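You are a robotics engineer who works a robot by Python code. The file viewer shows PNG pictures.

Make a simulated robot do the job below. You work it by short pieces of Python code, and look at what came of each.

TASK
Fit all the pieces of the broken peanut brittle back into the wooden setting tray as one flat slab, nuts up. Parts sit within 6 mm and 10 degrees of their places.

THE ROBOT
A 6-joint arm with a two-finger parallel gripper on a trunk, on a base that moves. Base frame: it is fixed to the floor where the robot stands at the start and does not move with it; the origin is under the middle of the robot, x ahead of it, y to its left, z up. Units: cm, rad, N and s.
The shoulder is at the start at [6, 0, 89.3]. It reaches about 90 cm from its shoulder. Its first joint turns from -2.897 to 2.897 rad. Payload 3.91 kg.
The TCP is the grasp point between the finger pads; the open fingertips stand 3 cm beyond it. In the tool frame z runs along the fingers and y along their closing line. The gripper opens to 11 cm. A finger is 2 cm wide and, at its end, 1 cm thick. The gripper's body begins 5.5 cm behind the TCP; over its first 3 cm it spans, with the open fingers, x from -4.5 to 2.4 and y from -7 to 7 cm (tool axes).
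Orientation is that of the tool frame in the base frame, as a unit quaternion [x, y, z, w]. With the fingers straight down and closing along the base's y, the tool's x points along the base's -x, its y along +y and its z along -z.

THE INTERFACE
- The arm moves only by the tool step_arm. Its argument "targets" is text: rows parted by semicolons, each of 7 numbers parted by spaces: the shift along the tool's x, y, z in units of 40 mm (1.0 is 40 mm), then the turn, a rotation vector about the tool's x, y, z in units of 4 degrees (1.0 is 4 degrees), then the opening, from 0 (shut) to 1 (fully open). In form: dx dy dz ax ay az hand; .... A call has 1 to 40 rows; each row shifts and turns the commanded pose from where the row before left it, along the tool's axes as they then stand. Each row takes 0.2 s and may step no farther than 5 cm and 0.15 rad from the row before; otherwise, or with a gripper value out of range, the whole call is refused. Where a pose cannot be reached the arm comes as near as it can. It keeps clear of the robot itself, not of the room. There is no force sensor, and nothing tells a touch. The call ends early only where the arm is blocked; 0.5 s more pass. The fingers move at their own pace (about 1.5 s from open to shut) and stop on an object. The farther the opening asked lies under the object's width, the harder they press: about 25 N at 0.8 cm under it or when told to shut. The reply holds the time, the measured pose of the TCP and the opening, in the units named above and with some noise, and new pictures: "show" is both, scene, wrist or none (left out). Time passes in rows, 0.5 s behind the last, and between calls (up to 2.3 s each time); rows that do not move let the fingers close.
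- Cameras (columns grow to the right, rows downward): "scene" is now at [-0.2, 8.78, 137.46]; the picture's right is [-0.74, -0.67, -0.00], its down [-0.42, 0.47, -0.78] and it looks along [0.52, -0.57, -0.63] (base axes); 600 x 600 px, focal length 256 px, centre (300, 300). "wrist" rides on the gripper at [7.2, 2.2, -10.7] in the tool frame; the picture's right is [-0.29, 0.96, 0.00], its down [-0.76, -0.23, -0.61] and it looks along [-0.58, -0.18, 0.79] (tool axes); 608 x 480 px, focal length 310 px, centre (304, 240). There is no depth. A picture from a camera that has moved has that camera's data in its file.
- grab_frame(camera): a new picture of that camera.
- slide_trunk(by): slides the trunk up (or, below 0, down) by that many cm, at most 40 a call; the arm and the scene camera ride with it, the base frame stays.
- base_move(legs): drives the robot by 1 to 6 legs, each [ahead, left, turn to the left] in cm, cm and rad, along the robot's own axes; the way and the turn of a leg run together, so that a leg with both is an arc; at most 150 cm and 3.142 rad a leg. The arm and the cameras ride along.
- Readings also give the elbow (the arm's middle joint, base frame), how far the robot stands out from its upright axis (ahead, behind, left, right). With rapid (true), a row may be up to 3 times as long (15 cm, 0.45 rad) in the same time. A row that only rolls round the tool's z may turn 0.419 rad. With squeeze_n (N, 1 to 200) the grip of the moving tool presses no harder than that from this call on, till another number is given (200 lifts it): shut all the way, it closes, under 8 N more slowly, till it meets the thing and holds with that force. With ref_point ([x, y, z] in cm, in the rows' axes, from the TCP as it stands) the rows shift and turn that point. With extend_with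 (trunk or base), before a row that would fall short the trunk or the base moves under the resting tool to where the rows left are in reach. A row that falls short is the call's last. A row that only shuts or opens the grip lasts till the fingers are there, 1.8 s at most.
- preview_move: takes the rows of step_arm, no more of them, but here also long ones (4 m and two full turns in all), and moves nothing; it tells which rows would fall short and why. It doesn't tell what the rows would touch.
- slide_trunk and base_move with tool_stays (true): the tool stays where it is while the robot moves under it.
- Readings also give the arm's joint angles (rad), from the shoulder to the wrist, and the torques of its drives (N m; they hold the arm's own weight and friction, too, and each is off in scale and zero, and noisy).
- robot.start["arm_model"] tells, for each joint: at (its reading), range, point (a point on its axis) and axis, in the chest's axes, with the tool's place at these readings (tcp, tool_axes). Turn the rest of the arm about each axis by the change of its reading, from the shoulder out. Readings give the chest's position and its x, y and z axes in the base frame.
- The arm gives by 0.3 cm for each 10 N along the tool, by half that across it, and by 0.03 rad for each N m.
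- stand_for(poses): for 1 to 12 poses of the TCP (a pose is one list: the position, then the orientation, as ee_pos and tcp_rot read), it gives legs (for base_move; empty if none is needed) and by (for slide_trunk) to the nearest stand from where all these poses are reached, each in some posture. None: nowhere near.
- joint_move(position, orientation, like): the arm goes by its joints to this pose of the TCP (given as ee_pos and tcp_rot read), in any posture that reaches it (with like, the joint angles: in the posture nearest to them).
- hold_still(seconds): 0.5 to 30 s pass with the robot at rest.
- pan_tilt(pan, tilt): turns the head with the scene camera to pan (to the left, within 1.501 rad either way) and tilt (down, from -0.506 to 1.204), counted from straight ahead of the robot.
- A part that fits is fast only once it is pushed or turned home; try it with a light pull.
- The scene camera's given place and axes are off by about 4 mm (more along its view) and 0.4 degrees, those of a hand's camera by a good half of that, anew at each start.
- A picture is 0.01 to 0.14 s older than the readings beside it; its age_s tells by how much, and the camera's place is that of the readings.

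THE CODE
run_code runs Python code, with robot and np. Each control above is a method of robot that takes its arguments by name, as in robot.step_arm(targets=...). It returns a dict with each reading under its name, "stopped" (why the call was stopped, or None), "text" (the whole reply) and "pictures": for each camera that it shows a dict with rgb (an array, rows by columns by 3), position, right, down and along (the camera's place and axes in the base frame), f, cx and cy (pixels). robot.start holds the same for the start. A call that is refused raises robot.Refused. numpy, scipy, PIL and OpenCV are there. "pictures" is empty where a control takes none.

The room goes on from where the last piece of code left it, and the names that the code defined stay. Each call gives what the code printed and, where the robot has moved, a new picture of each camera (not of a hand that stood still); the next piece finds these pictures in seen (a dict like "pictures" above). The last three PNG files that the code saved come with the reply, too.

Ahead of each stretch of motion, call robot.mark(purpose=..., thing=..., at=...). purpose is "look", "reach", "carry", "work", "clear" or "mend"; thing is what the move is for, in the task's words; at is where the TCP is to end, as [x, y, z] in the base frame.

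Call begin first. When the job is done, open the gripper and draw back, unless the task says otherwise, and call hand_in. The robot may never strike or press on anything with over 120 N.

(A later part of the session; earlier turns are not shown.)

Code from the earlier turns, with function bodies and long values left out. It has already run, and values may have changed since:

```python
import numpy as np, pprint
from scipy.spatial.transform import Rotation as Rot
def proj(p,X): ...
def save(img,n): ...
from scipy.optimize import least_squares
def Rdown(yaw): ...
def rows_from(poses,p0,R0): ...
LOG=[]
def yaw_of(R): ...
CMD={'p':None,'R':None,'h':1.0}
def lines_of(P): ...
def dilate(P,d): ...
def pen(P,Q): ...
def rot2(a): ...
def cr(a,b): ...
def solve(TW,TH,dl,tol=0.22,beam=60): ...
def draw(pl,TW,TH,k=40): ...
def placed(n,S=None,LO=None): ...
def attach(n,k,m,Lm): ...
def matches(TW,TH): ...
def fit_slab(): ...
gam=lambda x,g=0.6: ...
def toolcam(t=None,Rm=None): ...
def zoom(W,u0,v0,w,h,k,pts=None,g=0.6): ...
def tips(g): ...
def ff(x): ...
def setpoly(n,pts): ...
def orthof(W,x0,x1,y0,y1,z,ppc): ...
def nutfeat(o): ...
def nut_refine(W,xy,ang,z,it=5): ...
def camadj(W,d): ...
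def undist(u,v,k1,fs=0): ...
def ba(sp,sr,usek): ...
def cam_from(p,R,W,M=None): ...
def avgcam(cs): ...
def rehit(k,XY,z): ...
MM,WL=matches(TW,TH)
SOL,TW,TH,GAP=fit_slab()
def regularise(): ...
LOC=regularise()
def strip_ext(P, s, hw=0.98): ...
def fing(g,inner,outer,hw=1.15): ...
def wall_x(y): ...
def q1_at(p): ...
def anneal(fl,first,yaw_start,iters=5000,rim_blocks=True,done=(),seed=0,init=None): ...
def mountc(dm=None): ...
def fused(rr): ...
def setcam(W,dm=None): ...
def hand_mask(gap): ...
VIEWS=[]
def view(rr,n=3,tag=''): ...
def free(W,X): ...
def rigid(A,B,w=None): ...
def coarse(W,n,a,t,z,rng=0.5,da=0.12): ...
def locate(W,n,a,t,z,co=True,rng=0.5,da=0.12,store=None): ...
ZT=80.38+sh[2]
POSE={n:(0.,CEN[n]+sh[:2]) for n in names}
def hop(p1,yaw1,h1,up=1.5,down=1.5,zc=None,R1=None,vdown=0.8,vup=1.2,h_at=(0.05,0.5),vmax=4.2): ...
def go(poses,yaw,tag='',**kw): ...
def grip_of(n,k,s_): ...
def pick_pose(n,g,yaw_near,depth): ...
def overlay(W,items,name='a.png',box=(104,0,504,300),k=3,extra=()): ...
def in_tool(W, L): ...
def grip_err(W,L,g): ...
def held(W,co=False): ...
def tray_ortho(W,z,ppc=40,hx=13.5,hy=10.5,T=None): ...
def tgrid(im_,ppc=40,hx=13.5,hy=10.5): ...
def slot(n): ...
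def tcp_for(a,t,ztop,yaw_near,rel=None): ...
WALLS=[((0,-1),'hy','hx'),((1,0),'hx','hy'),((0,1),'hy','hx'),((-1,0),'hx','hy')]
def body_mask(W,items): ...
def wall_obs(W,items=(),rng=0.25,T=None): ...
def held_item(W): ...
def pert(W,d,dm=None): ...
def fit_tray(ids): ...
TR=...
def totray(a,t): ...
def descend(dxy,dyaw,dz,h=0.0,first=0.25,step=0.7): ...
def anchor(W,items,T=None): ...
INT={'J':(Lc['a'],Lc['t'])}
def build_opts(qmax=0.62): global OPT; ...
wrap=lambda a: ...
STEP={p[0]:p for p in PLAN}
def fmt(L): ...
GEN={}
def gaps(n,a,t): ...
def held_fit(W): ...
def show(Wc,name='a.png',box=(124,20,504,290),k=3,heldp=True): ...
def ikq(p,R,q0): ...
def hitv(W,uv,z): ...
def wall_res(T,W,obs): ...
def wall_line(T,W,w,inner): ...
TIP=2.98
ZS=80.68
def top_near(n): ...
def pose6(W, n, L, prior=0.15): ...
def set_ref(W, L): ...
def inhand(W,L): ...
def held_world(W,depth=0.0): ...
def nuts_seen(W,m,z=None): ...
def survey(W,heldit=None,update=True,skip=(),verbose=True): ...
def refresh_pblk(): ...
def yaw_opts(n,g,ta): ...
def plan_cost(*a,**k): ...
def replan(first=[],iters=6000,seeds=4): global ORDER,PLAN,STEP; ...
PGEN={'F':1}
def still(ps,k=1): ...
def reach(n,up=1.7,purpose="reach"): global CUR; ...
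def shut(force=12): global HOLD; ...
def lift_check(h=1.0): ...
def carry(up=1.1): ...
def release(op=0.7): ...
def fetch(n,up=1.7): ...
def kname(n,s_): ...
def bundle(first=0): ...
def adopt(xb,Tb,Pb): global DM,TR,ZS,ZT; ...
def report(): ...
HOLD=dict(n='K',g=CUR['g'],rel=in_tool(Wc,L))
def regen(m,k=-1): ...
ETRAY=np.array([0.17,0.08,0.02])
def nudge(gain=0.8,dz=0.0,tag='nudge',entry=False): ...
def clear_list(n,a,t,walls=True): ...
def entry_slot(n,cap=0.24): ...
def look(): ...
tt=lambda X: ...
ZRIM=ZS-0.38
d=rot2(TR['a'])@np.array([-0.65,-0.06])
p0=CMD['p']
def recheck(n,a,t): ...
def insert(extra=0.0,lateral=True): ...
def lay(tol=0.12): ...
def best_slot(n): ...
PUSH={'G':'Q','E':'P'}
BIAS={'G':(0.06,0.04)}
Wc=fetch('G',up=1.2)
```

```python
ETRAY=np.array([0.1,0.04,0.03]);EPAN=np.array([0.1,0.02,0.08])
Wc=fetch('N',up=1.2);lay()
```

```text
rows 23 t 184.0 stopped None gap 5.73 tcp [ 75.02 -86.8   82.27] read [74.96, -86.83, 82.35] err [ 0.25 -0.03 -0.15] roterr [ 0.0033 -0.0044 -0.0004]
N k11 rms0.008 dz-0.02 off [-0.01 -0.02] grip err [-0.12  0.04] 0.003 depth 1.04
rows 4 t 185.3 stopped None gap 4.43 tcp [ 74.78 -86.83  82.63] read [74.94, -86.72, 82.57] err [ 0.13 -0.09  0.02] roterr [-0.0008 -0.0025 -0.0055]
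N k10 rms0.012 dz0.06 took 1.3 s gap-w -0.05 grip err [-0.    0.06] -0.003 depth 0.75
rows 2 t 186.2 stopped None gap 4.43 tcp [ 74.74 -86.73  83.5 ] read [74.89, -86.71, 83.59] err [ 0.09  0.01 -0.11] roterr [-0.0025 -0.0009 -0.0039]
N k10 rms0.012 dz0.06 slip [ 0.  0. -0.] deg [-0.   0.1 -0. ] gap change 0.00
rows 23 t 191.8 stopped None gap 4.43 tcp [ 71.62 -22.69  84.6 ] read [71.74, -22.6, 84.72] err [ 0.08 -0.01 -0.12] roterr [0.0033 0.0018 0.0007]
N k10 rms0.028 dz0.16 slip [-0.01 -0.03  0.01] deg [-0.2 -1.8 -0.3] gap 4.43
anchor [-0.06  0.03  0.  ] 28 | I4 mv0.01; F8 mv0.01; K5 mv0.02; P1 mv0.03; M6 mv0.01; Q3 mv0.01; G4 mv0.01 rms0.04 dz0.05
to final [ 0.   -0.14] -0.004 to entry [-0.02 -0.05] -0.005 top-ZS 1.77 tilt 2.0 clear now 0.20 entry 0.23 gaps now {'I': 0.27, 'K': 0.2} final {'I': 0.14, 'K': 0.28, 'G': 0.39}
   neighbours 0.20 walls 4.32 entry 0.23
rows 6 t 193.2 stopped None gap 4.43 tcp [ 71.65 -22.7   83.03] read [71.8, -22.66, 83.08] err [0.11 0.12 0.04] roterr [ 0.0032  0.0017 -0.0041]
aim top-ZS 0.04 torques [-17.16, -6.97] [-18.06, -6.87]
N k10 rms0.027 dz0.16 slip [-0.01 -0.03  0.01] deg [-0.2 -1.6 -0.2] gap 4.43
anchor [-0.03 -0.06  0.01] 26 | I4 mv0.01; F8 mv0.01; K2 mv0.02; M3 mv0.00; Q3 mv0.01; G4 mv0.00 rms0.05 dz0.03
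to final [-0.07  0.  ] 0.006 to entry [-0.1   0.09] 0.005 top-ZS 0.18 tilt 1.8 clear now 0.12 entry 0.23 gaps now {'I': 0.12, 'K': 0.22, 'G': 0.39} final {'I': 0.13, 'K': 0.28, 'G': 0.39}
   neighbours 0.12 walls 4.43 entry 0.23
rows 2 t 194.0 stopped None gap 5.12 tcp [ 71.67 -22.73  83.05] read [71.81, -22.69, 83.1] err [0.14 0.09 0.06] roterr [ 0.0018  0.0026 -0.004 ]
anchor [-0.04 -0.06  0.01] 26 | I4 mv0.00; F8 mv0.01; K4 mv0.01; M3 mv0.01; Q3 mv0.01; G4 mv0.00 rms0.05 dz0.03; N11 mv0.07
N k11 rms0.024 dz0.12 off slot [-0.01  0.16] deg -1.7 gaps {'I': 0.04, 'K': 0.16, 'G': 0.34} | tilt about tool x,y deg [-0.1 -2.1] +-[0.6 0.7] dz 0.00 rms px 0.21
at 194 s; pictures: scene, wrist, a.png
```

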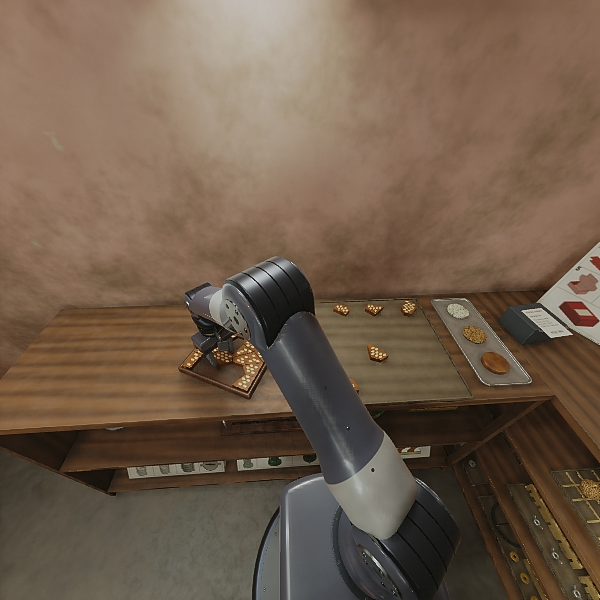

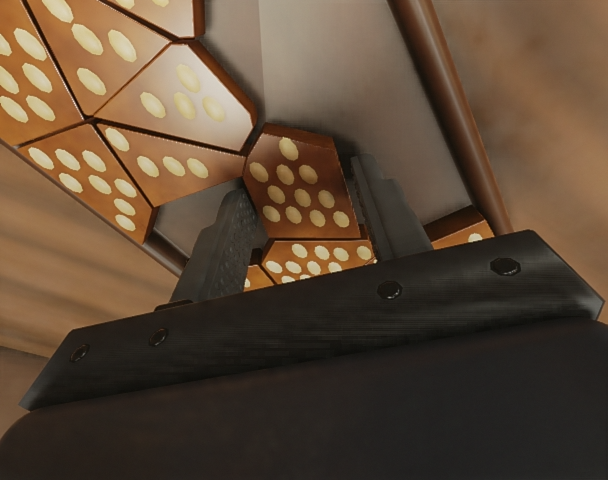

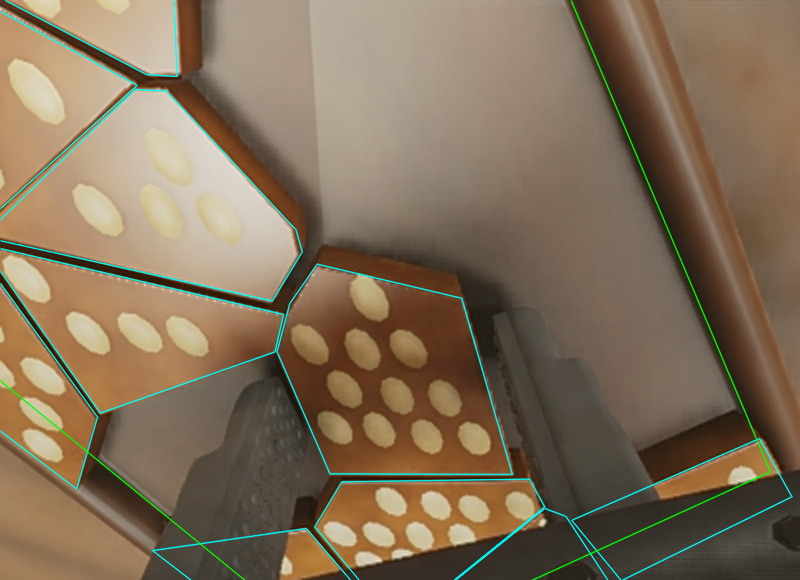

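```python
xb,Tb,Pb=bundle();Tb['r']=0.02;adopt(xb,Tb,Pb);ZRIM=ZS-0.38;report()
for n in POSE: print(n,gaps(n,*best_slot(n)),round(clear_list(n,*entry_slot(n),STEP[n][4]<2).min(),2),end='; ')
sv=INT['N'];INT['N']=(sv[0],sv[1]+rot2(TR['a'])@np.array([-0.05,-0.15]));print('\nif N moved',gaps('D',*best_slot('D')),clear_list('D',*entry_slot('D'),False).min());INT['N']=sv
```

```text
DM [-0.1959 -0.0489 -0.0178 -0.0054  0.0009 -0.002 ]
ZT ZS scale e hw [8.03757e+01 8.06639e+01 1.10000e-03 1.05500e-01 9.57700e-01] [0.0348 0.0305 0.0011]
{'c': [71.89, -24.573], 'a': -1.944, 'hx': 10.79, 'hy': 7.819, 'th': 1.098, 'zf': 79.144, 'zr': 79.838, 'r': 0.148, 'zc': 78.378, 'fil': 0.088}
J off [-0.06  0.07] deg -0.6 {'K': 0.04, 'P': 0.08, '#x': 0.01}
I off [-0.06  0.02] deg 0.0 {'F': 0.14, 'M': 0.33, 'Q': 0.24, 'G': 0.19, 'N': 0.04}
A off [0.09 0.06] deg 0.4 {'H': 0.07, '#x': -0.01, '#y': 0.13}
F off [-0.07 -0.01] deg 0.5 {'I': 0.14, 'M': 0.13, 'Q': 0.15, 'G': 0.32, '#y': 0.07}
K off [-0.17  0.03] deg -0.5 {'J': 0.04, 'R': 0.19, 'N': 0.16}
P off [0.08 0.04] deg 4.1 {'J': 0.08, '#x': -0.0, '#y': 0.04}
M off [-0.08  0.05] deg -0.1 {'I': 0.33, 'F': 0.13, 'H': 0.39, 'Q': 0.13, 'G': 0.44, '#x': 0.16, '#y': 0.04}
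H off [ 0.05 -0.04] deg -0.0 {'A': 0.07, 'M': 0.39, 'Q': 0.12, 'G': 0.23, '#x': 0.04}
R off [-0.06  0.04] deg -0.1 {'K': 0.19, '#y': 0.05}
Q off [ 0.04 -0.03] deg -1.4 {'I': 0.24, 'F': 0.15, 'M': 0.13, 'H': 0.12, 'G': 0.03, '#x': 0.15}
G off [0.14 0.17] deg 0.0 {'I': 0.19, 'F': 0.32, 'M': 0.44, 'H': 0.23, 'Q': 0.03, 'N': 0.32}
N off [-0.01  0.17] deg -1.8 {'I': 0.04, 'K': 0.16, 'G': 0.32}
B {'J': 0.04, 'K': -0.04, 'R': 0.09, '#x': 0.14, '#y': 0.14} 0.22; C {'K': 0.29, 'N': 0.22, '#y': 0.16} 0.23; D {'I': 0.16, 'F': 0.17, 'K': 0.23, 'R': 0.2, 'N': -0.11, '#y': 0.14} 0.08; E {'J': 0.2, 'K': 0.12, 'P': -0.09, '#y': 0.16} 0.22; L {'A': 0.24, 'H': 0.12, 'G': 0.26, '#y': 0.16} 0.23; O {'G': 0.32, 'N': 0.17, '#y': 0.16} 0.23; 
if N moved {'I': 0.17, 'F': 0.18, 'K': 0.21, 'R': 0.2, 'N': 0.04, '#y': 0.15} 0.1360769923938463
at 194 s; pictures: none, as the robot has not moved
```

```python
W=VIEWS[-1];Wc=survey(W,verbose=False);g=CUR['g']
Pt=(np.c_[LOC['N']@rot2(INT['N'][0]).T+INT['N'][1],np.full(len(LOC['N']),ZS-0.3)]-Wc['p'])@Wc['R']
pts=strip_ext(Pt[:,:2],0.0);lo=pts[pts[:,1]<0];print(np.round(lo,2),W['gap']/2)
ey=Wc['R'][:2,1];print('push dir in tray',np.round(ey@rot2(TR['a']),2))
d=lo[:,1].mean()+W['gap']/2+0.2;print(d);assert 0.3<d<0.75 and (ey@rot2(TR['a']))[1]<-0.8
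p0=CMD['p'];robot.mark(purpose="mend", thing="brittle piece", at=list(map(float,p0+np.r_[ey*d,0]+ETRAY)))
W=go([(p0+np.r_[ey*x,z],CMD['R'],CMD['h']) for x,z in ((d*0.65,0),(d,0),(d,0),(d-0.15,0.3))],CMD['yaw'],'N pushed')
GEN['N']=1;Wc=recheck('N',INT['N'][0],INT['N'][1]+ey*0.2)
for n in POSE: print(n,gaps(n,*best_slot(n)),round(clear_list(n,*entry_slot(n),STEP[n][4]<2).min(),2),end='; ')
```

```text
[[-0.98 -2.3 ]
 [ 0.98 -2.26]] 2.56
push dir in tray [-0.31 -0.95]
0.48300156997419946
rows 4 t 195.2 stopped None gap 5.12 tcp [ 71.48 -22.61  83.14] read [71.41, -22.63, 83.24] err [ 0.21 -0.01 -0.16] roterr [ 0.0008  0.0042 -0.0025]
anchor [-0.03  0.05  0.1 ] 27 | I4 mv0.00; F8 mv0.00; K3 mv0.02; M3 mv0.00; Q3 mv0.00; G4 mv0.01 rms0.04 dz0.03; N11 mv0.03
N k11 rms0.022 dz0.13 off slot [-0.05 -0.04] deg -0.7 gaps {'I': 0.2, 'K': 0.29, 'G': 0.44} | tilt about tool x,y deg [-0.3 -1.7] +-[0.6 0.7] dz 0.03 rms px 0.17
B {'J': 0.04, 'K': -0.03, 'R': 0.09, '#x': 0.14, '#y': 0.14} 0.22; C {'K': 0.26, 'N': 0.05, '#y': 0.15} 0.22; D {'I': 0.17, 'F': 0.19, 'K': 0.21, 'R': 0.19, 'N': 0.12, '#y': 0.15} 0.16; E {'J': 0.2, 'K': 0.1, 'P': -0.09, 'N': 0.28, '#y': 0.16} 0.22; L {'A': 0.24, 'H': 0.12, 'G': 0.25, '#y': 0.16} 0.23; O {'G': 0.32, 'N': 0.11, '#y': 0.15} 0.23;
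at 195 s; pictures: scene, wrist
```

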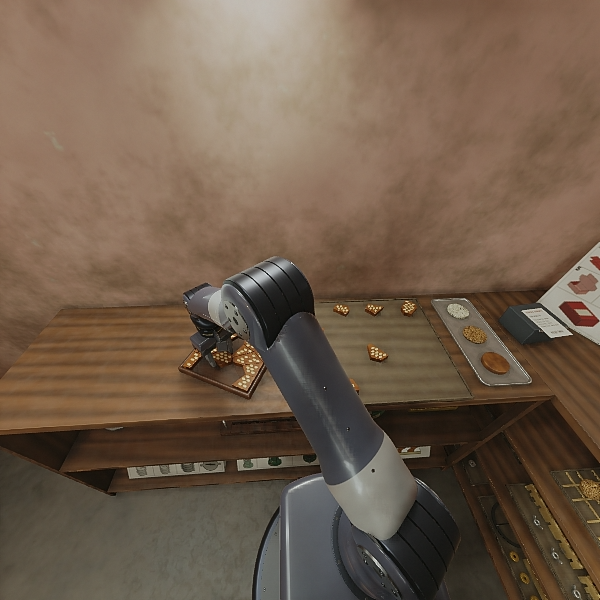

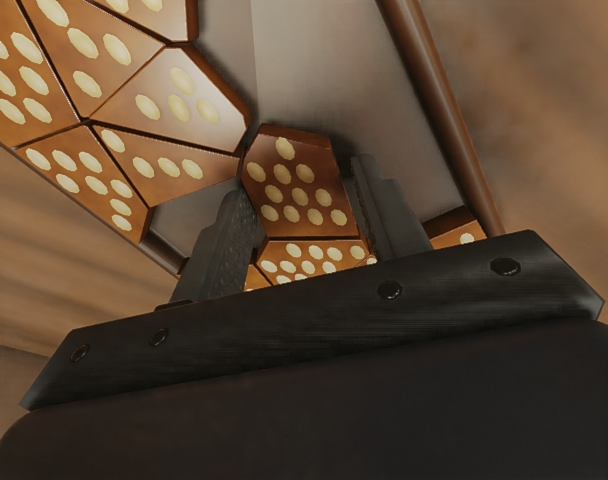

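```python
refresh_pblk();build_opts(0.62);replan(['D'],iters=1000,seeds=2)
Wc=fetch('D',up=1.4);show(Wc,k=3,box=(134,60,474,290))
```

```text
6.97 DEBLOC
6.97 DEBLOC
   D 0 tip s -0.7 w 5.7 mar 0.72 7 184 2 4.6 #FIKR
   E 2 tip s 0.4 w 5.4 mar 0.9 166 68 2 9.6 #JK
   B 4 flat s -0.8 w 5.1 mar 0.94 -33 -112 2 2.7 #J
   L 3 tip s -0.1 w 4.3 mar 0.88 -134 -4 2 18.1 AHO
   O 4 tip s -0.3 w 6.3 mar 0.9 -14 68 2 32.9 #GN
   C 2 tip s 0.7 w 4.4 mar 0.86 74 174 2 2.0 ENO
rows 25 t 201.0 stopped None gap 6.91 tcp [ 92.87 -85.73  82.51] read [92.96, -85.72, 82.6] err [ 0.05  0.06 -0.01] roterr [-0.0007 -0.0017  0.0022]
D k12 rms0.018 dz-0.10 off [-0.05  0.07] grip err [-0.04  0.02] 0.003 depth 0.8
rows 4 t 202.4 stopped None gap 5.67 tcp [ 92.91 -85.97  82.65] read [92.95, -85.77, 82.64] err [ 0.12 -0.2   0.12] roterr [ 0.0009  0.0008 -0.0008]
D k12 rms0.016 dz-0.04 took 1.4 s gap-w -0.03 grip err [0.01 0.02] 0.003 depth 0.71
rows 2 t 203.2 stopped None gap 5.67 tcp [ 92.87 -85.87  83.6 ] read [93.03, -85.86, 83.59] err [ 0.08 -0.1   0.07] roterr [-0.0007  0.0019 -0.0012]
D k12 rms0.015 dz-0.04 slip [ 0.    0.   -0.01] deg [-0.1  0.1  0. ] gap change 0.00
rows 28 t 208.8 stopped None gap 5.67 tcp [ 77.09 -25.14  85.04] read [77.28, -25.01, 85.13] err [0.25 0.22 0.27] roterr [ 0.0046  0.0015 -0.0074]
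D k11 rms0.073 dz-0.57 slip [ 0.28 -0.02  0.39] deg [0.3 2.1 0.1] gap 5.67
anchor [-0.05 -0.07 -0.07] 45 | J5 mv0.02; I1 mv0.03; F4 mv0.04; M8 mv0.02; R6 mv0.03; N3 mv0.03
to final [-0.55 -0.22] 0.007 to entry [-0.48 -0.25] 0.007 top-ZS 1.67 tilt 2.0 clear now -0.36 entry 0.07 gaps now {'F': 0.38, 'K': 0.04, 'R': -0.36, 'N': 0.4, '#y': -0.29} final {'I': 0.18, 'F': 0.21, 'K': 0.21, 'R': 0.21, 'N': 0.11, '#y': 0.15}
   neighbours -0.36 walls -0.29 entry 0.17
at 209 s; pictures: scene, wrist, a.png
```

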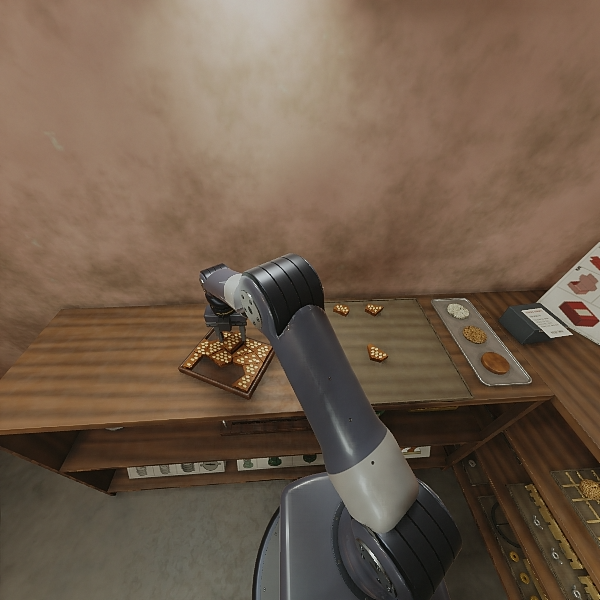

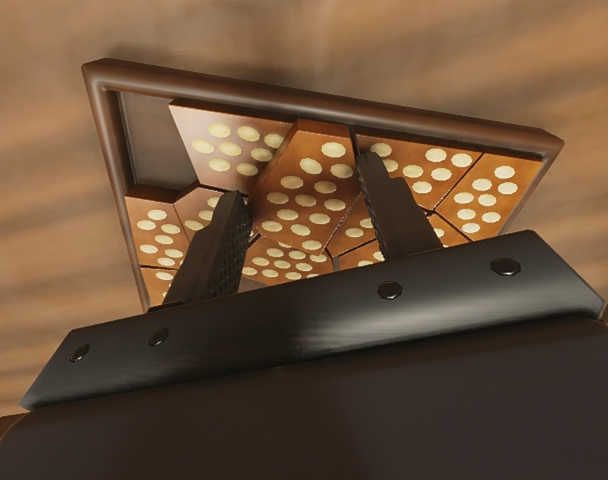

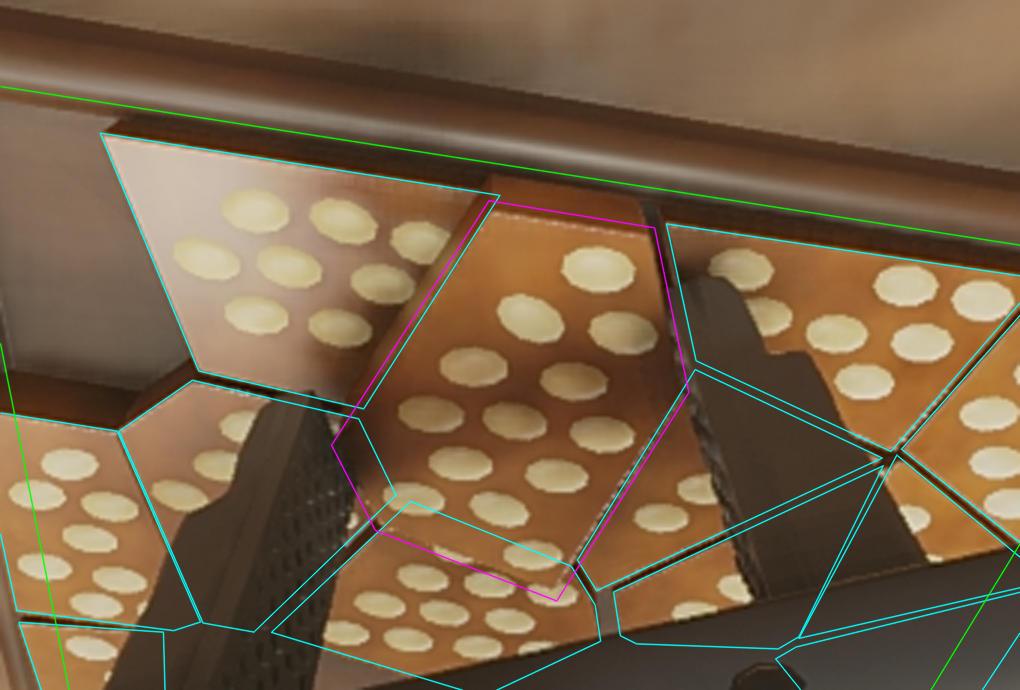

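```python
def inhand(W,L):
    J_=[j for j in L['J'] if j in HOLD['ref']];A=np.array([HOLD['ref'][j] for j in J_])-HOLD['gc'];uv=np.array([L['uv'][L['J'].index(j)] for j in J_]);Tc=toolcam(*mountc())
    def solve(s_):
        f=lambda x:np.r_[(proj(Tc,A@Rot.from_rotvec(x[3:]).as_matrix().T+HOLD['gc']+x[:3])-uv).ravel()/0.25,x[:3]/np.array([0.05,0.04,0.05])/s_,x[3:]/np.array([0.01,0.06,0.01])/s_**0.7]
        return least_squares(f,np.zeros(6),loss='soft_l1')
    o=solve(1);x=o.x
    if np.abs(x[:3]).max()>0.1: o=solve(10);x=o.x
    HOLD['px']=np.sqrt(np.mean(o.fun[:-6]**2))*0.25;Rd=Rot.from_rotvec(x[3:]).as_matrix()
    HOLD['Rp']=Rd@HOLD['R0'];HOLD['tp']=Rd@(HOLD['rel0'][1]-HOLD['gc'])+HOLD['gc']+x[:3];HOLD['x']=x;return x
def held_item(W):
    if 'tp' in HOLD:
        a,t,R=held_world(W);return (HOLD['n'],a,t[:2],t[2])
    da,pt=HOLD['rel'];X=W['p']+W['R']@pt;return (HOLD['n'],yaw_of(W['R'])+da,X[:2],X[2])
def held(W,co=False):
    _,a,t,z=held_item(W);return locate(W,HOLD['n'],a,t,z,co=co)
Wc=look();print(HOLD['px'],CUR['depth'])
def show6(Wc,name='a.png',box=(190,90,430,280),k=5):
    a,t,R=held_world(Wc);P=np.c_[LOC[CUR['n']],np.zeros(len(LOC[CUR['n']]))]@R.T+t;B=P-1.52*R[:,2]
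    overlay(Wc,[(m,*INT[m],ZS) for m in INT],name,box,k,[np.vstack([P,P[:1]])]+[np.array([p,b]) for p,b in zip(P,B)])
show6(Wc);save(np.hstack([zoom(VIEWS[k],210,100,190,170,4,g=0.7) for k in (-2,-1)]),'b.png')
```

```text
D k12 rms0.026 dz-0.15 slip [ 0.26 -0.03  0.43] deg [0.9 2.  0.3] gap 5.67
anchor [-0.05 -0.07 -0.07] 45 | J5 mv0.01; I1 mv0.03; F4 mv0.03; M8 mv0.02; R6 mv0.02; N3 mv0.02
to final [-0.53 -0.24] 0.008 to entry [-0.45 -0.28] 0.008 top-ZS 1.63 tilt 2.2 clear now -0.35 entry 0.05 gaps now {'F': 0.41, 'K': 0.02, 'R': -0.35, 'N': 0.36, '#y': -0.27} final {'I': 0.17, 'F': 0.22, 'K': 0.22, 'R': 0.22, 'N': 0.1, '#y': 0.15}
   neighbours -0.35 walls -0.27 entry 0.18
0.21968472667622205 0.281986895213183
at 209 s; pictures: a.png, b.png
```

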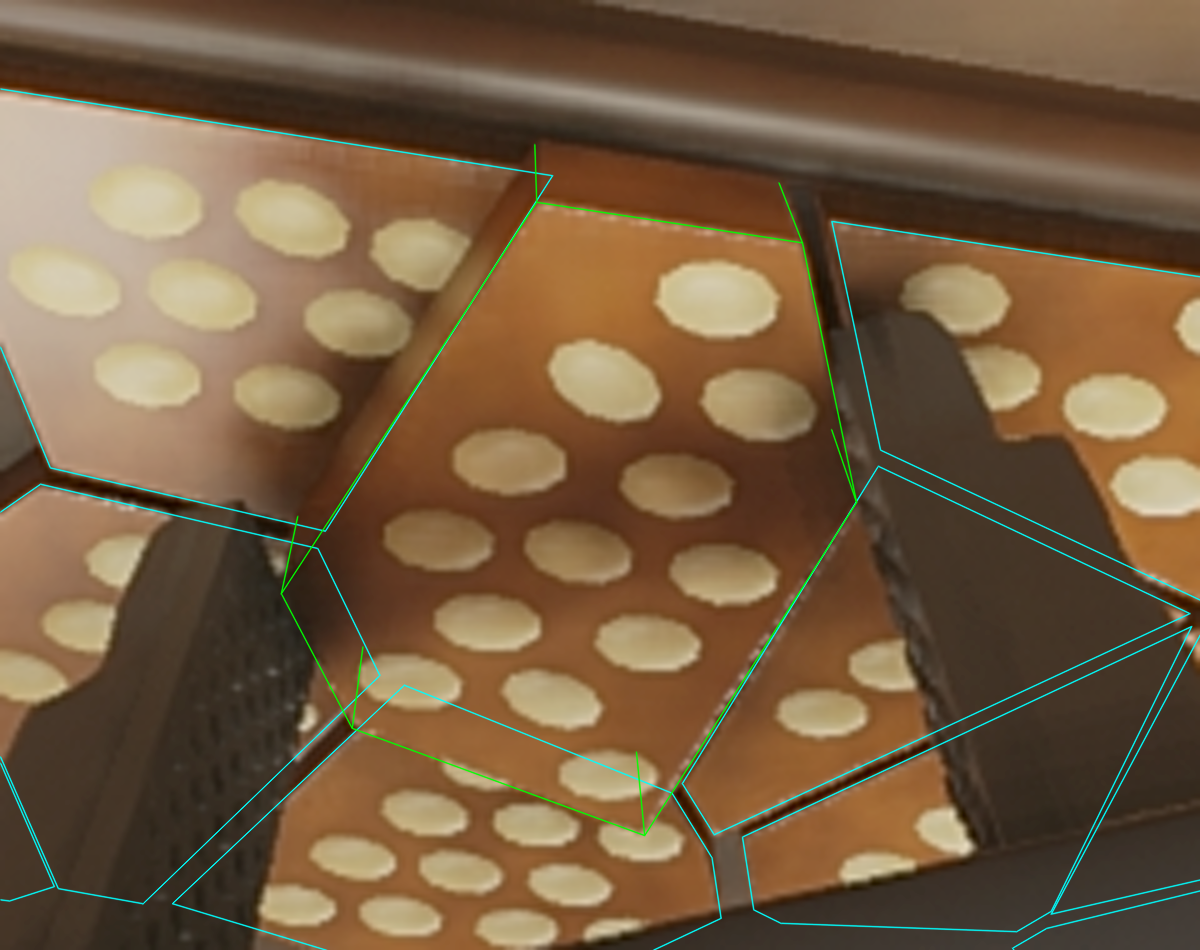

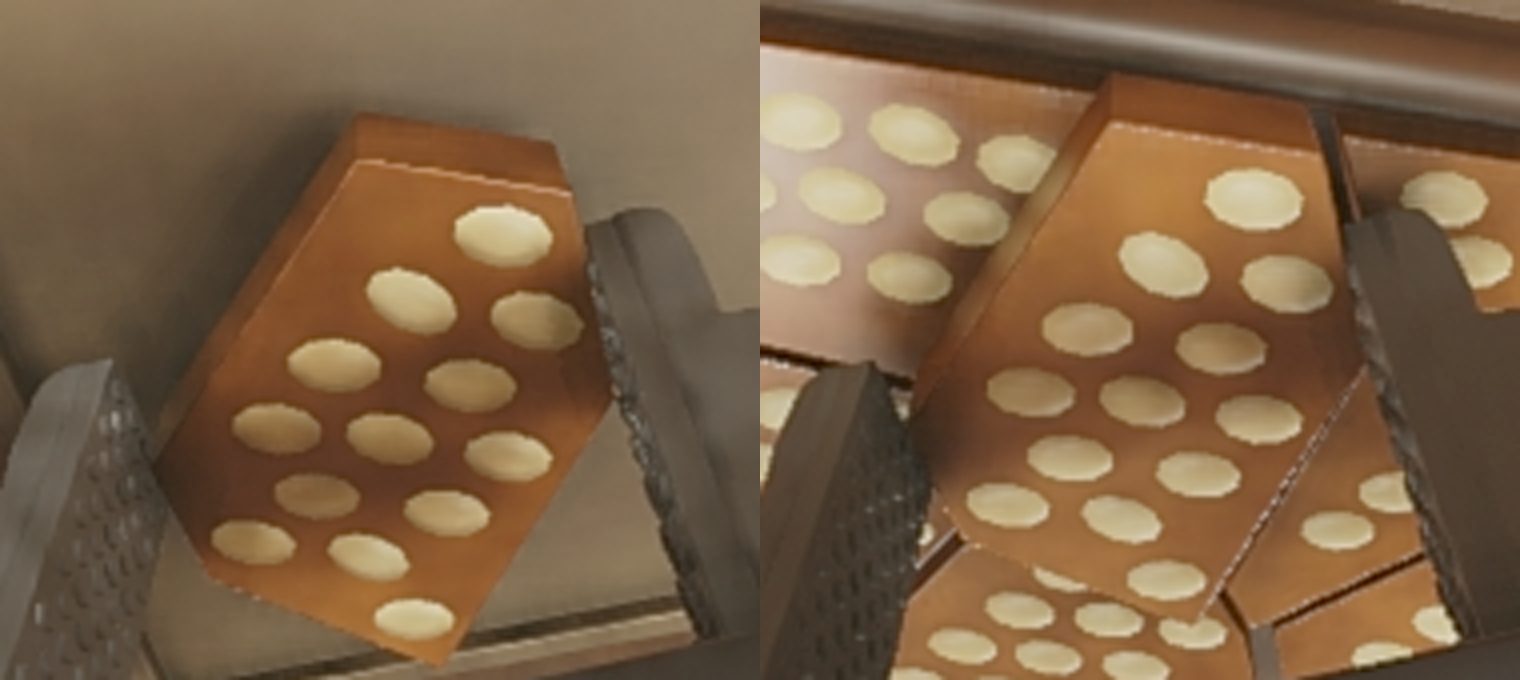

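```python
dt=CUR['dte'];p0=CMD['p'];y=CMD['yaw']+0.8*CUR['dae']
W=go(still([(p0+np.r_[dt*f_*0.9,z],Rdown(y),0.0) for f_,z in ((0.1,0.2),(0.6,0.25),(1,0.22))]),y,'D nudge');Wc=look();print(LOG[-2]['joint torques'],LOG[-1]['joint torques']);show6(Wc,k=4)
```

```text
rows 4 t 210.4 stopped None gap 5.67 tcp [ 76.69 -25.64  84.95] read [76.54, -25.61, 85.02] err [ 0.25 -0.03 -0.04] roterr [ 0.0045  0.0008 -0.0047]
D k12 rms0.021 dz-0.10 slip [ 0.26 -0.03  0.43] deg [0.9 2.  0.2] gap 5.67
anchor [ 0.02  0.02 -0.  ] 46 | J7 mv0.01; F4 mv0.04; K1 mv0.04; M7 mv0.02; R8 mv0.01; N4 mv0.02
to final [-0.03  0.21] -0.002 to entry [0.07 0.17] -0.001 top-ZS 1.60 tilt 2.1 clear now 0.01 entry 0.04 gaps now {'I': 0.01, 'F': 0.04, 'K': 0.43, 'R': 0.34, 'N': 0.25, '#y': 0.04} final {'I': 0.16, 'F': 0.24, 'K': 0.22, 'R': 0.22, 'N': 0.1, '#y': 0.14}
   neighbours 0.01 walls 0.04 entry 0.18
[-0.4, -16.76, 2.44, -6.08, -0.1, 0.05, 0.06] [-0.09, -18.34, 2.3, -7.17, 0.12, 0.16, 0.04]
at 210 s; pictures: scene, wrist, a.png
```

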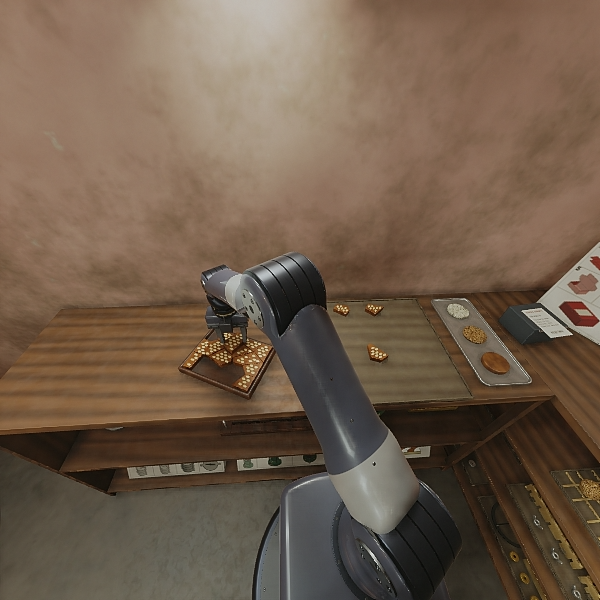

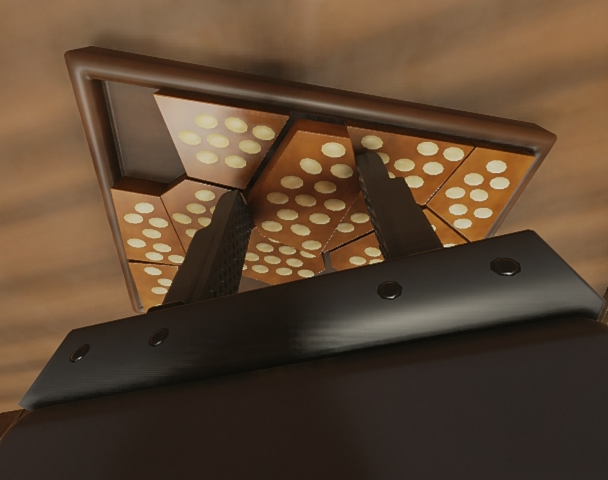

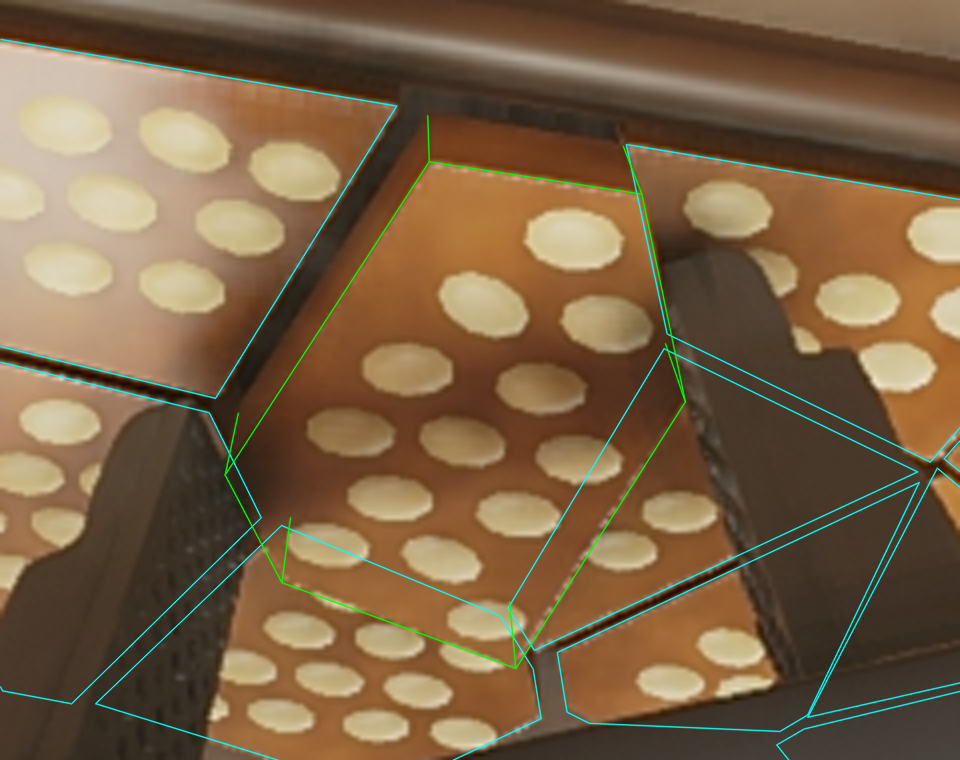

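```python
Wc=nudge(0.75,dz=0.06,entry=True)
if CUR['cln']>0.09:
    x0=HOLD['x'].copy();Wc=insert(lateral=False,extra=0.04);print('slip change',np.round(HOLD['x']-x0,3))
show6(Wc,k=4)
```

```text
nudge [0.05 0.13] -0.0 0.06
rows 2 t 210.9 stopped None gap 5.67 tcp [ 76.69 -25.54  85.11] read [76.72, -25.31, 85.21] err [ 0.21 -0.07  0.06] roterr [ 0.0029 -0.0001 -0.0059]
D k12 rms0.022 dz-0.11 slip [ 0.26 -0.03  0.42] deg [1.  2.  0.2] gap 5.67
anchor [0.01 0.02 0.03] 46 | J6 mv0.02; F4 mv0.03; M7 mv0.01; R8 mv0.01; N3 mv0.02
to final [-0.12  0.01] -0.002 to entry [-0.01 -0.04] -0.001 top-ZS 1.81 tilt 2.2 clear now 0.03 entry 0.02 gaps now {'I': 0.23, 'F': 0.24, 'K': 0.25, 'R': 0.14, 'N': 0.19, '#y': 0.03} final {'I': 0.16, 'F': 0.26, 'K': 0.23, 'R': 0.22, 'N': 0.09, '#y': 0.14}
   neighbours 0.14 walls 0.03 entry 0.18
rows 6 t 212.2 stopped None gap 5.67 tcp [ 76.61 -25.43  83.71] read [76.51, -25.35, 83.72] err [0.24 0.04 0.01] roterr [ 0.0032  0.0017 -0.0024]
aim top-ZS 0.46 torques [-17.8, -7.66] [-18.06, -7.17]
D k12 rms0.021 dz-0.11 slip [ 0.25 -0.03  0.44] deg [1.  2.  0.2] gap 5.67
anchor [ 0.02 -0.07  0.01] 45 | J6 mv0.01; I1 mv0.05; F4 mv0.02; M7 mv0.01; R8 mv0.01; N2 mv0.01
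to final [0.03 0.06] -0.003 to entry [0.14 0.01] -0.001 top-ZS 0.34 tilt 2.1 clear now 0.09 entry 0.02 gaps now {'I': 0.09, 'F': 0.21, 'K': 0.29, 'R': 0.29, 'N': 0.1, '#y': 0.15} final {'I': 0.16, 'F': 0.26, 'K': 0.23, 'R': 0.22, 'N': 0.09, '#y': 0.14}
   neighbours 0.09 walls 0.14 entry 0.18
slip change [-0.007 -0.002  0.012  0.    -0.001  0.   ]
at 212 s; pictures: scene, wrist, a.png
```

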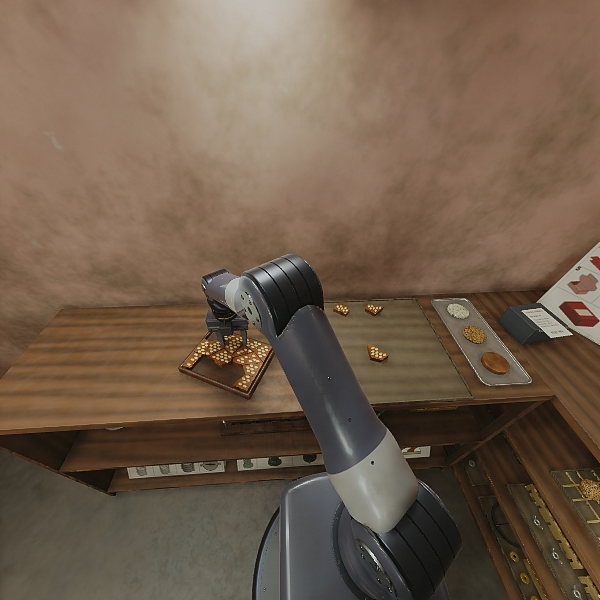

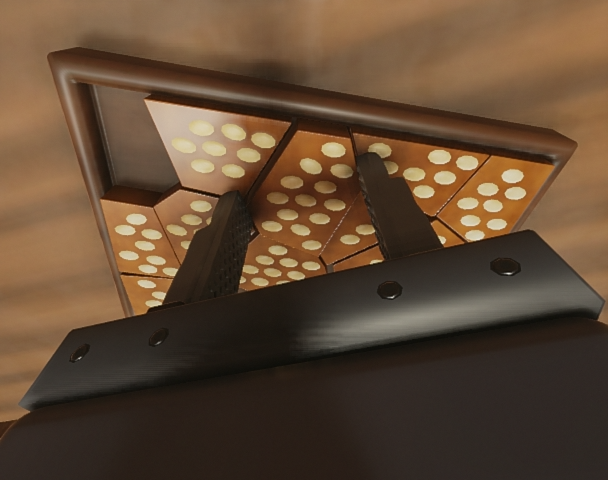

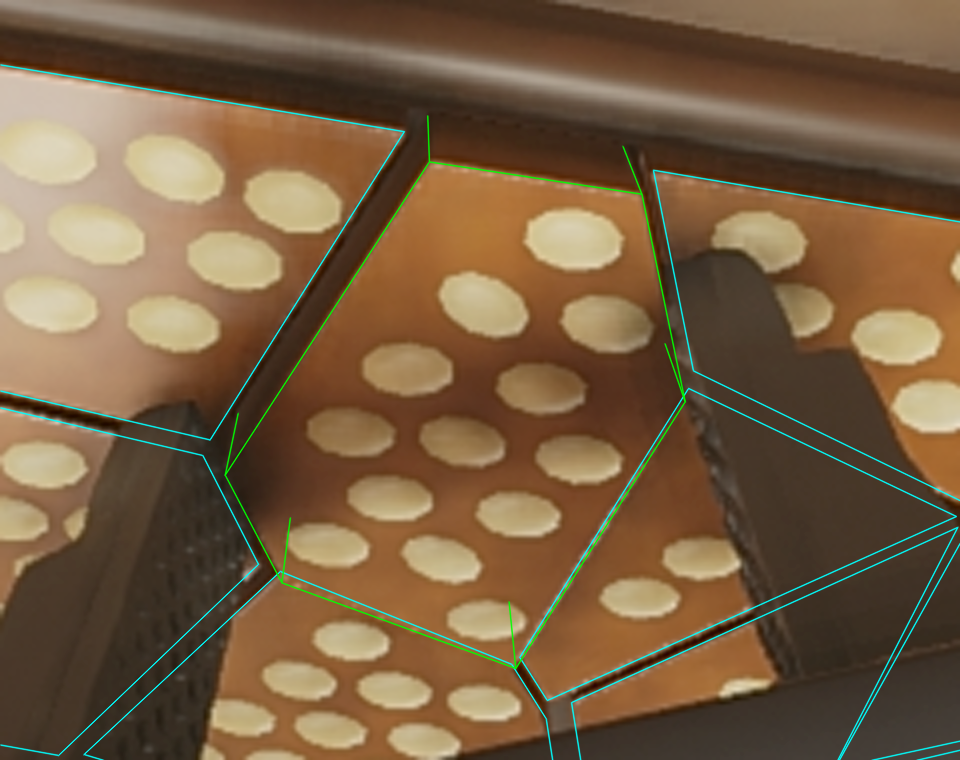

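```python
Wc=release();show(Wc,'b.png',k=2,box=(54,20,584,290),heldp=False)
assert abs(CUR['seat']['zs']-ZS)<0.25
def carry(up=1.1):
    n=CUR['n'];a,t=entry_slot(n);p,y=tcp_for(a,t,top_near(n)+1.52+0.42,CUR['yl'])
    ps=still(hop(p-ETRAY,y,0.0,up=up,down=1.2,zc=87.5,vmax=3.2,vup=0.9))
    pv=robot.preview_move(targets=rows_from(ps,CMD['p'],CMD['R']))['text'];assert pv.startswith('every'),pv
    robot.mark(purpose="carry", thing="brittle piece", at=[float(p[0]),float(p[1]),float(p[2]-1.2)])
    W=go(ps,y,n+' hover');assert W['gap']>1;return look()
ETRAY=np.array([0.14,0.03,0.0])
Wc=fetch('E',up=1.2);show6(Wc,k=4)
```

```text
rows 2 t 213.0 stopped None gap 6.34 tcp [ 76.65 -25.45  83.72] read [76.56, -25.38, 83.72] err [0.28 0.02 0.02] roterr [ 0.0022  0.0026 -0.0025]
anchor [ 0.02 -0.07  0.  ] 45 | J5 mv0.01; I2 mv0.04; F2 mv0.02; M5 mv0.01; R8 mv0.01; N3 mv0.01; D12 mv0.06
D k12 rms0.015 dz0.01 off slot [-0.02 -0.  ] deg -0.6 gaps {'I': 0.11, 'F': 0.19, 'K': 0.31, 'R': 0.24, 'N': 0.16, '#y': 0.08} | tilt about tool x,y deg [ 0.3 -0.9] +-[0.6 0.7] dz -0.05 rms px 0.18
rows 15 t 216.1 stopped None gap 6.74 tcp [ 81.26 -50.68  82.73] read [81.41, -50.67, 82.66] err [0.04 0.06 0.22] roterr [ 0.0029 -0.0022 -0.0032]
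E k6 rms0.028 dz0.04 off [-0.07  0.12] grip err [-0.1   0.07] 0.026 depth 0.66
rows 4 t 217.7 stopped None gap 5.33 tcp [ 81.2  -50.55  82.41] read [81.34, -50.58, 82.4] err [ 0.08  0.11 -0.01] roterr [-0.0014  0.0037 -0.0018]
E k5 rms0.021 dz-0.00 took 1.6 s gap-w -0.08 grip err [ 0.02 -0.  ] -0.013 depth 0.95
rows 2 t 218.6 stopped None gap 5.47 tcp [ 81.2  -50.65  83.32] read [81.24, -50.48, 83.35] err [ 0.08  0.01 -0.11] roterr [-0.0011  0.0029 -0.0015]
E k5 rms0.087 dz-0.97 slip [-0.01 -0.01  0.98] deg [ 1.4  1.  -1.3] gap change 0.14
Traceback (most recent call last):
  File "code84", line 11, in <module>
    Wc=fetch('E',up=1.2);show6(Wc,k=4)
  File "code63", line 6, in fetch
    assert lift_check(),'lift'
           ~~~~~~~~~~^^
AssertionError: lift
at 219 s; pictures: scene, wrist, b.png
```

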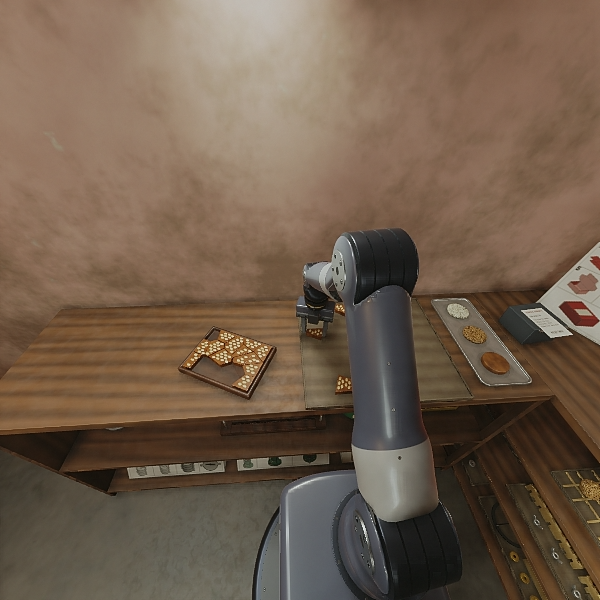

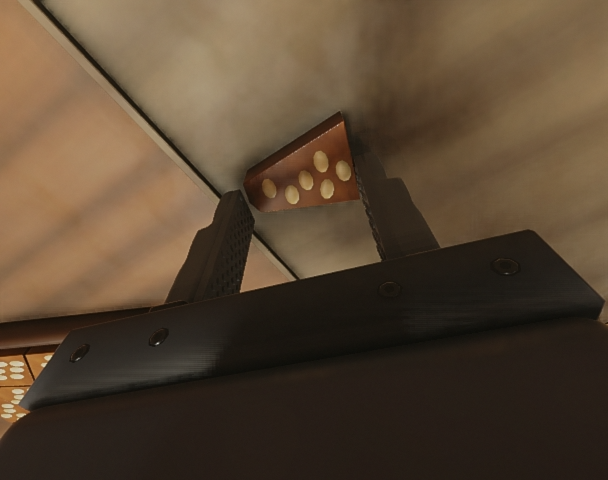

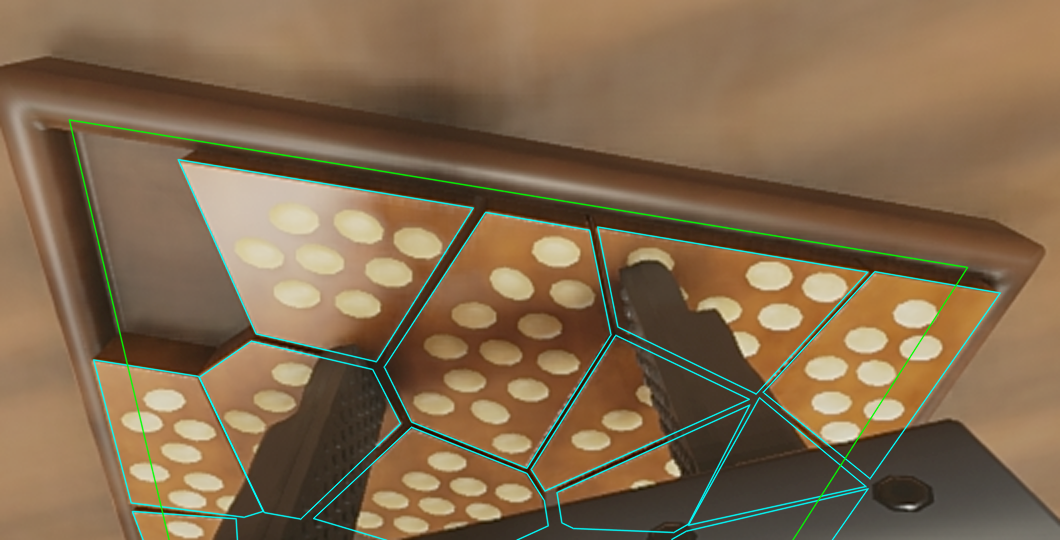

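```python
print(LOG[-2]['finger_gap'],LOG[-1]['finger_gap'],CUR['g']['w'])
def hh(): return CUR['h']
def shut():
    global HOLD
    W=VIEWS[-1];L=CUR['L'];g=CUR['g'];n=CUR['n'];assert L['k']>=3 and L['rms']<0.07
    d,da=grip_err(W,L,g);dz=0.8*((ZT+0.3*(L['zs']-ZT)*(L['k']>=6)-CUR['depth']+TIP)-W['p'][2]);assert np.linalg.norm(d)<0.7 and abs(da)<0.06 and abs(dz)<0.4
    y=CMD['yaw']+da*0.7;p2=CMD['p']+np.r_[d*0.85,dz];t0=LOG[-1]['time_s'];CUR['h']=round((g['w']-0.58)/11.02,4)
    W=go([(p2,Rdown(y),CMD['h'])]+[(p2,Rdown(y),hh())]*3,y,n+' shut',squeeze_n=200)
    L=locate(W,n,L['a'],L['t'],ZT,rng=0.3,da=0.1 if g['kind']!='wedge' else 0.32);d,da=grip_err(W,L,g)
    HOLD=dict(n=n,g=g,rel=in_tool(W,L));set_ref(W,L);inhand(W,L)
    print(fmt(L),'took %.1f s'%(LOG[-1]['time_s']-t0),'gap-w %.2f'%(W['gap']-g['w']),'grip err',np.round(d,2),round(da,3),'depth',round(TIP-HOLD['rel'][1][2],2))
    return W,L
_go=go
def go(poses,yaw,tag='',**kw):
    # 0.0 in the helpers stands for "keep the grip as it is"
    return _go([(p,R,hh() if h==0.0 else h) for p,R,h in poses],yaw,tag,**kw)
def carry(up=1.1):
    n=CUR['n'];a,t=entry_slot(n);p,y=tcp_for(a,t,top_near(n)+1.52+0.42,CUR['yl'])
    ps=[(q,R,hh()) for q,R,h in still(hop(p-ETRAY,y,hh(),up=up,down=1.2,zc=87.5,vmax=3.6,vup=1.0))]
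    pv=robot.preview_move(targets=rows_from(ps,CMD['p'],CMD['R']))['text'];assert pv.startswith('every'),pv
    robot.mark(purpose="carry", thing="brittle piece", at=[float(p[0]),float(p[1]),float(p[2]-1.2)])
    W=go(ps,y,n+' hover');assert W['gap']>CUR['g']['w']-0.35;return look()
g=CUR['g'];p0=CMD['p'];ho=(g['w']+1.0)/11.02;PGEN['E']=1
robot.mark(purpose="mend", thing="brittle piece", at=list(map(float,p0+[0,0,-0.72])))
W=go([(p0,CMD['R'],ho),(p0+[0,0,-0.4],CMD['R'],ho),(p0+[0,0,-0.72],CMD['R'],ho),(p0+[0,0,-0.72],CMD['R'],ho)],CMD['yaw'],'at E',squeeze_n=200)
L=locate(W,'E',*POSE['E'],ZT);CUR['L']=L;print(fmt(L),grip_err(W,L,g),ZT-W['p'][2]+TIP)
W,L=shut()
ok=lift_check();print(ok)
if ok: Wc=carry();show6(Wc,k=4)
```

```text
5.33 5.47 5.4068424747850194
rows 4 t 219.9 stopped None gap 6.45 tcp [ 81.23 -50.59  82.79] read [81.28, -50.6, 82.75] err [0.11 0.08 0.09] roterr [-0.003  -0.0032 -0.0017]
E k6 rms0.017 dz0.03 (array([ 0.03508362, -0.05766192]), np.float64(0.00813190973911837)) 0.583865914875243
rows 4 t 221.3 stopped None gap 5.34 tcp [ 81.35 -50.7   82.63] read [81.37, -50.63, 82.49] err [0.2  0.01 0.05] roterr [-0.0035 -0.0021  0.0031]
E k5 rms0.019 dz0.05 took 1.4 s gap-w -0.07 grip err [-0.03  0.02] 0.007 depth 0.79
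rows 2 t 222.2 stopped None gap 5.34 tcp [ 81.28 -50.71  83.49] read [81.39, -50.78, 83.49] err [ 0.13  0.   -0.08] roterr [-0.0039  0.0007  0.0019]
E k5 rms0.021 dz0.06 slip [-0.01 -0.   -0.  ] deg [ 0.1 -0.3 -0.2] gap change 0.00
True
rows 19 t 226.1 stopped None gap 5.34 tcp [ 69.69 -16.69  84.65] read [69.67, -16.52, 84.76] err [ 0.39 -0.   -0.14] roterr [-0.0022 -0.0014 -0.0002]
E k5 rms0.008 dz0.01 slip [0.03 0.01 0.03] deg [-0.7 -0.2  0.2] gap 5.34
anchor [-0.04 -0.02  0.07] 15 | I1 mv0.01; K7 mv0.03; R8 mv0.02; N11 mv0.02; D10 mv0.01
to final [0.04 0.13] -0.031 to entry [-0.16 -0.02] 0.005 top-ZS 1.90 tilt 0.5 clear now 0.09 entry -0.04 gaps now {'J': 0.24, 'K': 0.09, 'P': 0.12, 'N': 0.25, '#y': 0.11} final {'J': 0.21, 'K': 0.11, 'P': -0.09, 'N': 0.29, '#y': 0.16}
   neighbours 0.09 walls 0.11 entry 0.22
at 226 s; pictures: scene, wrist, a.png
```

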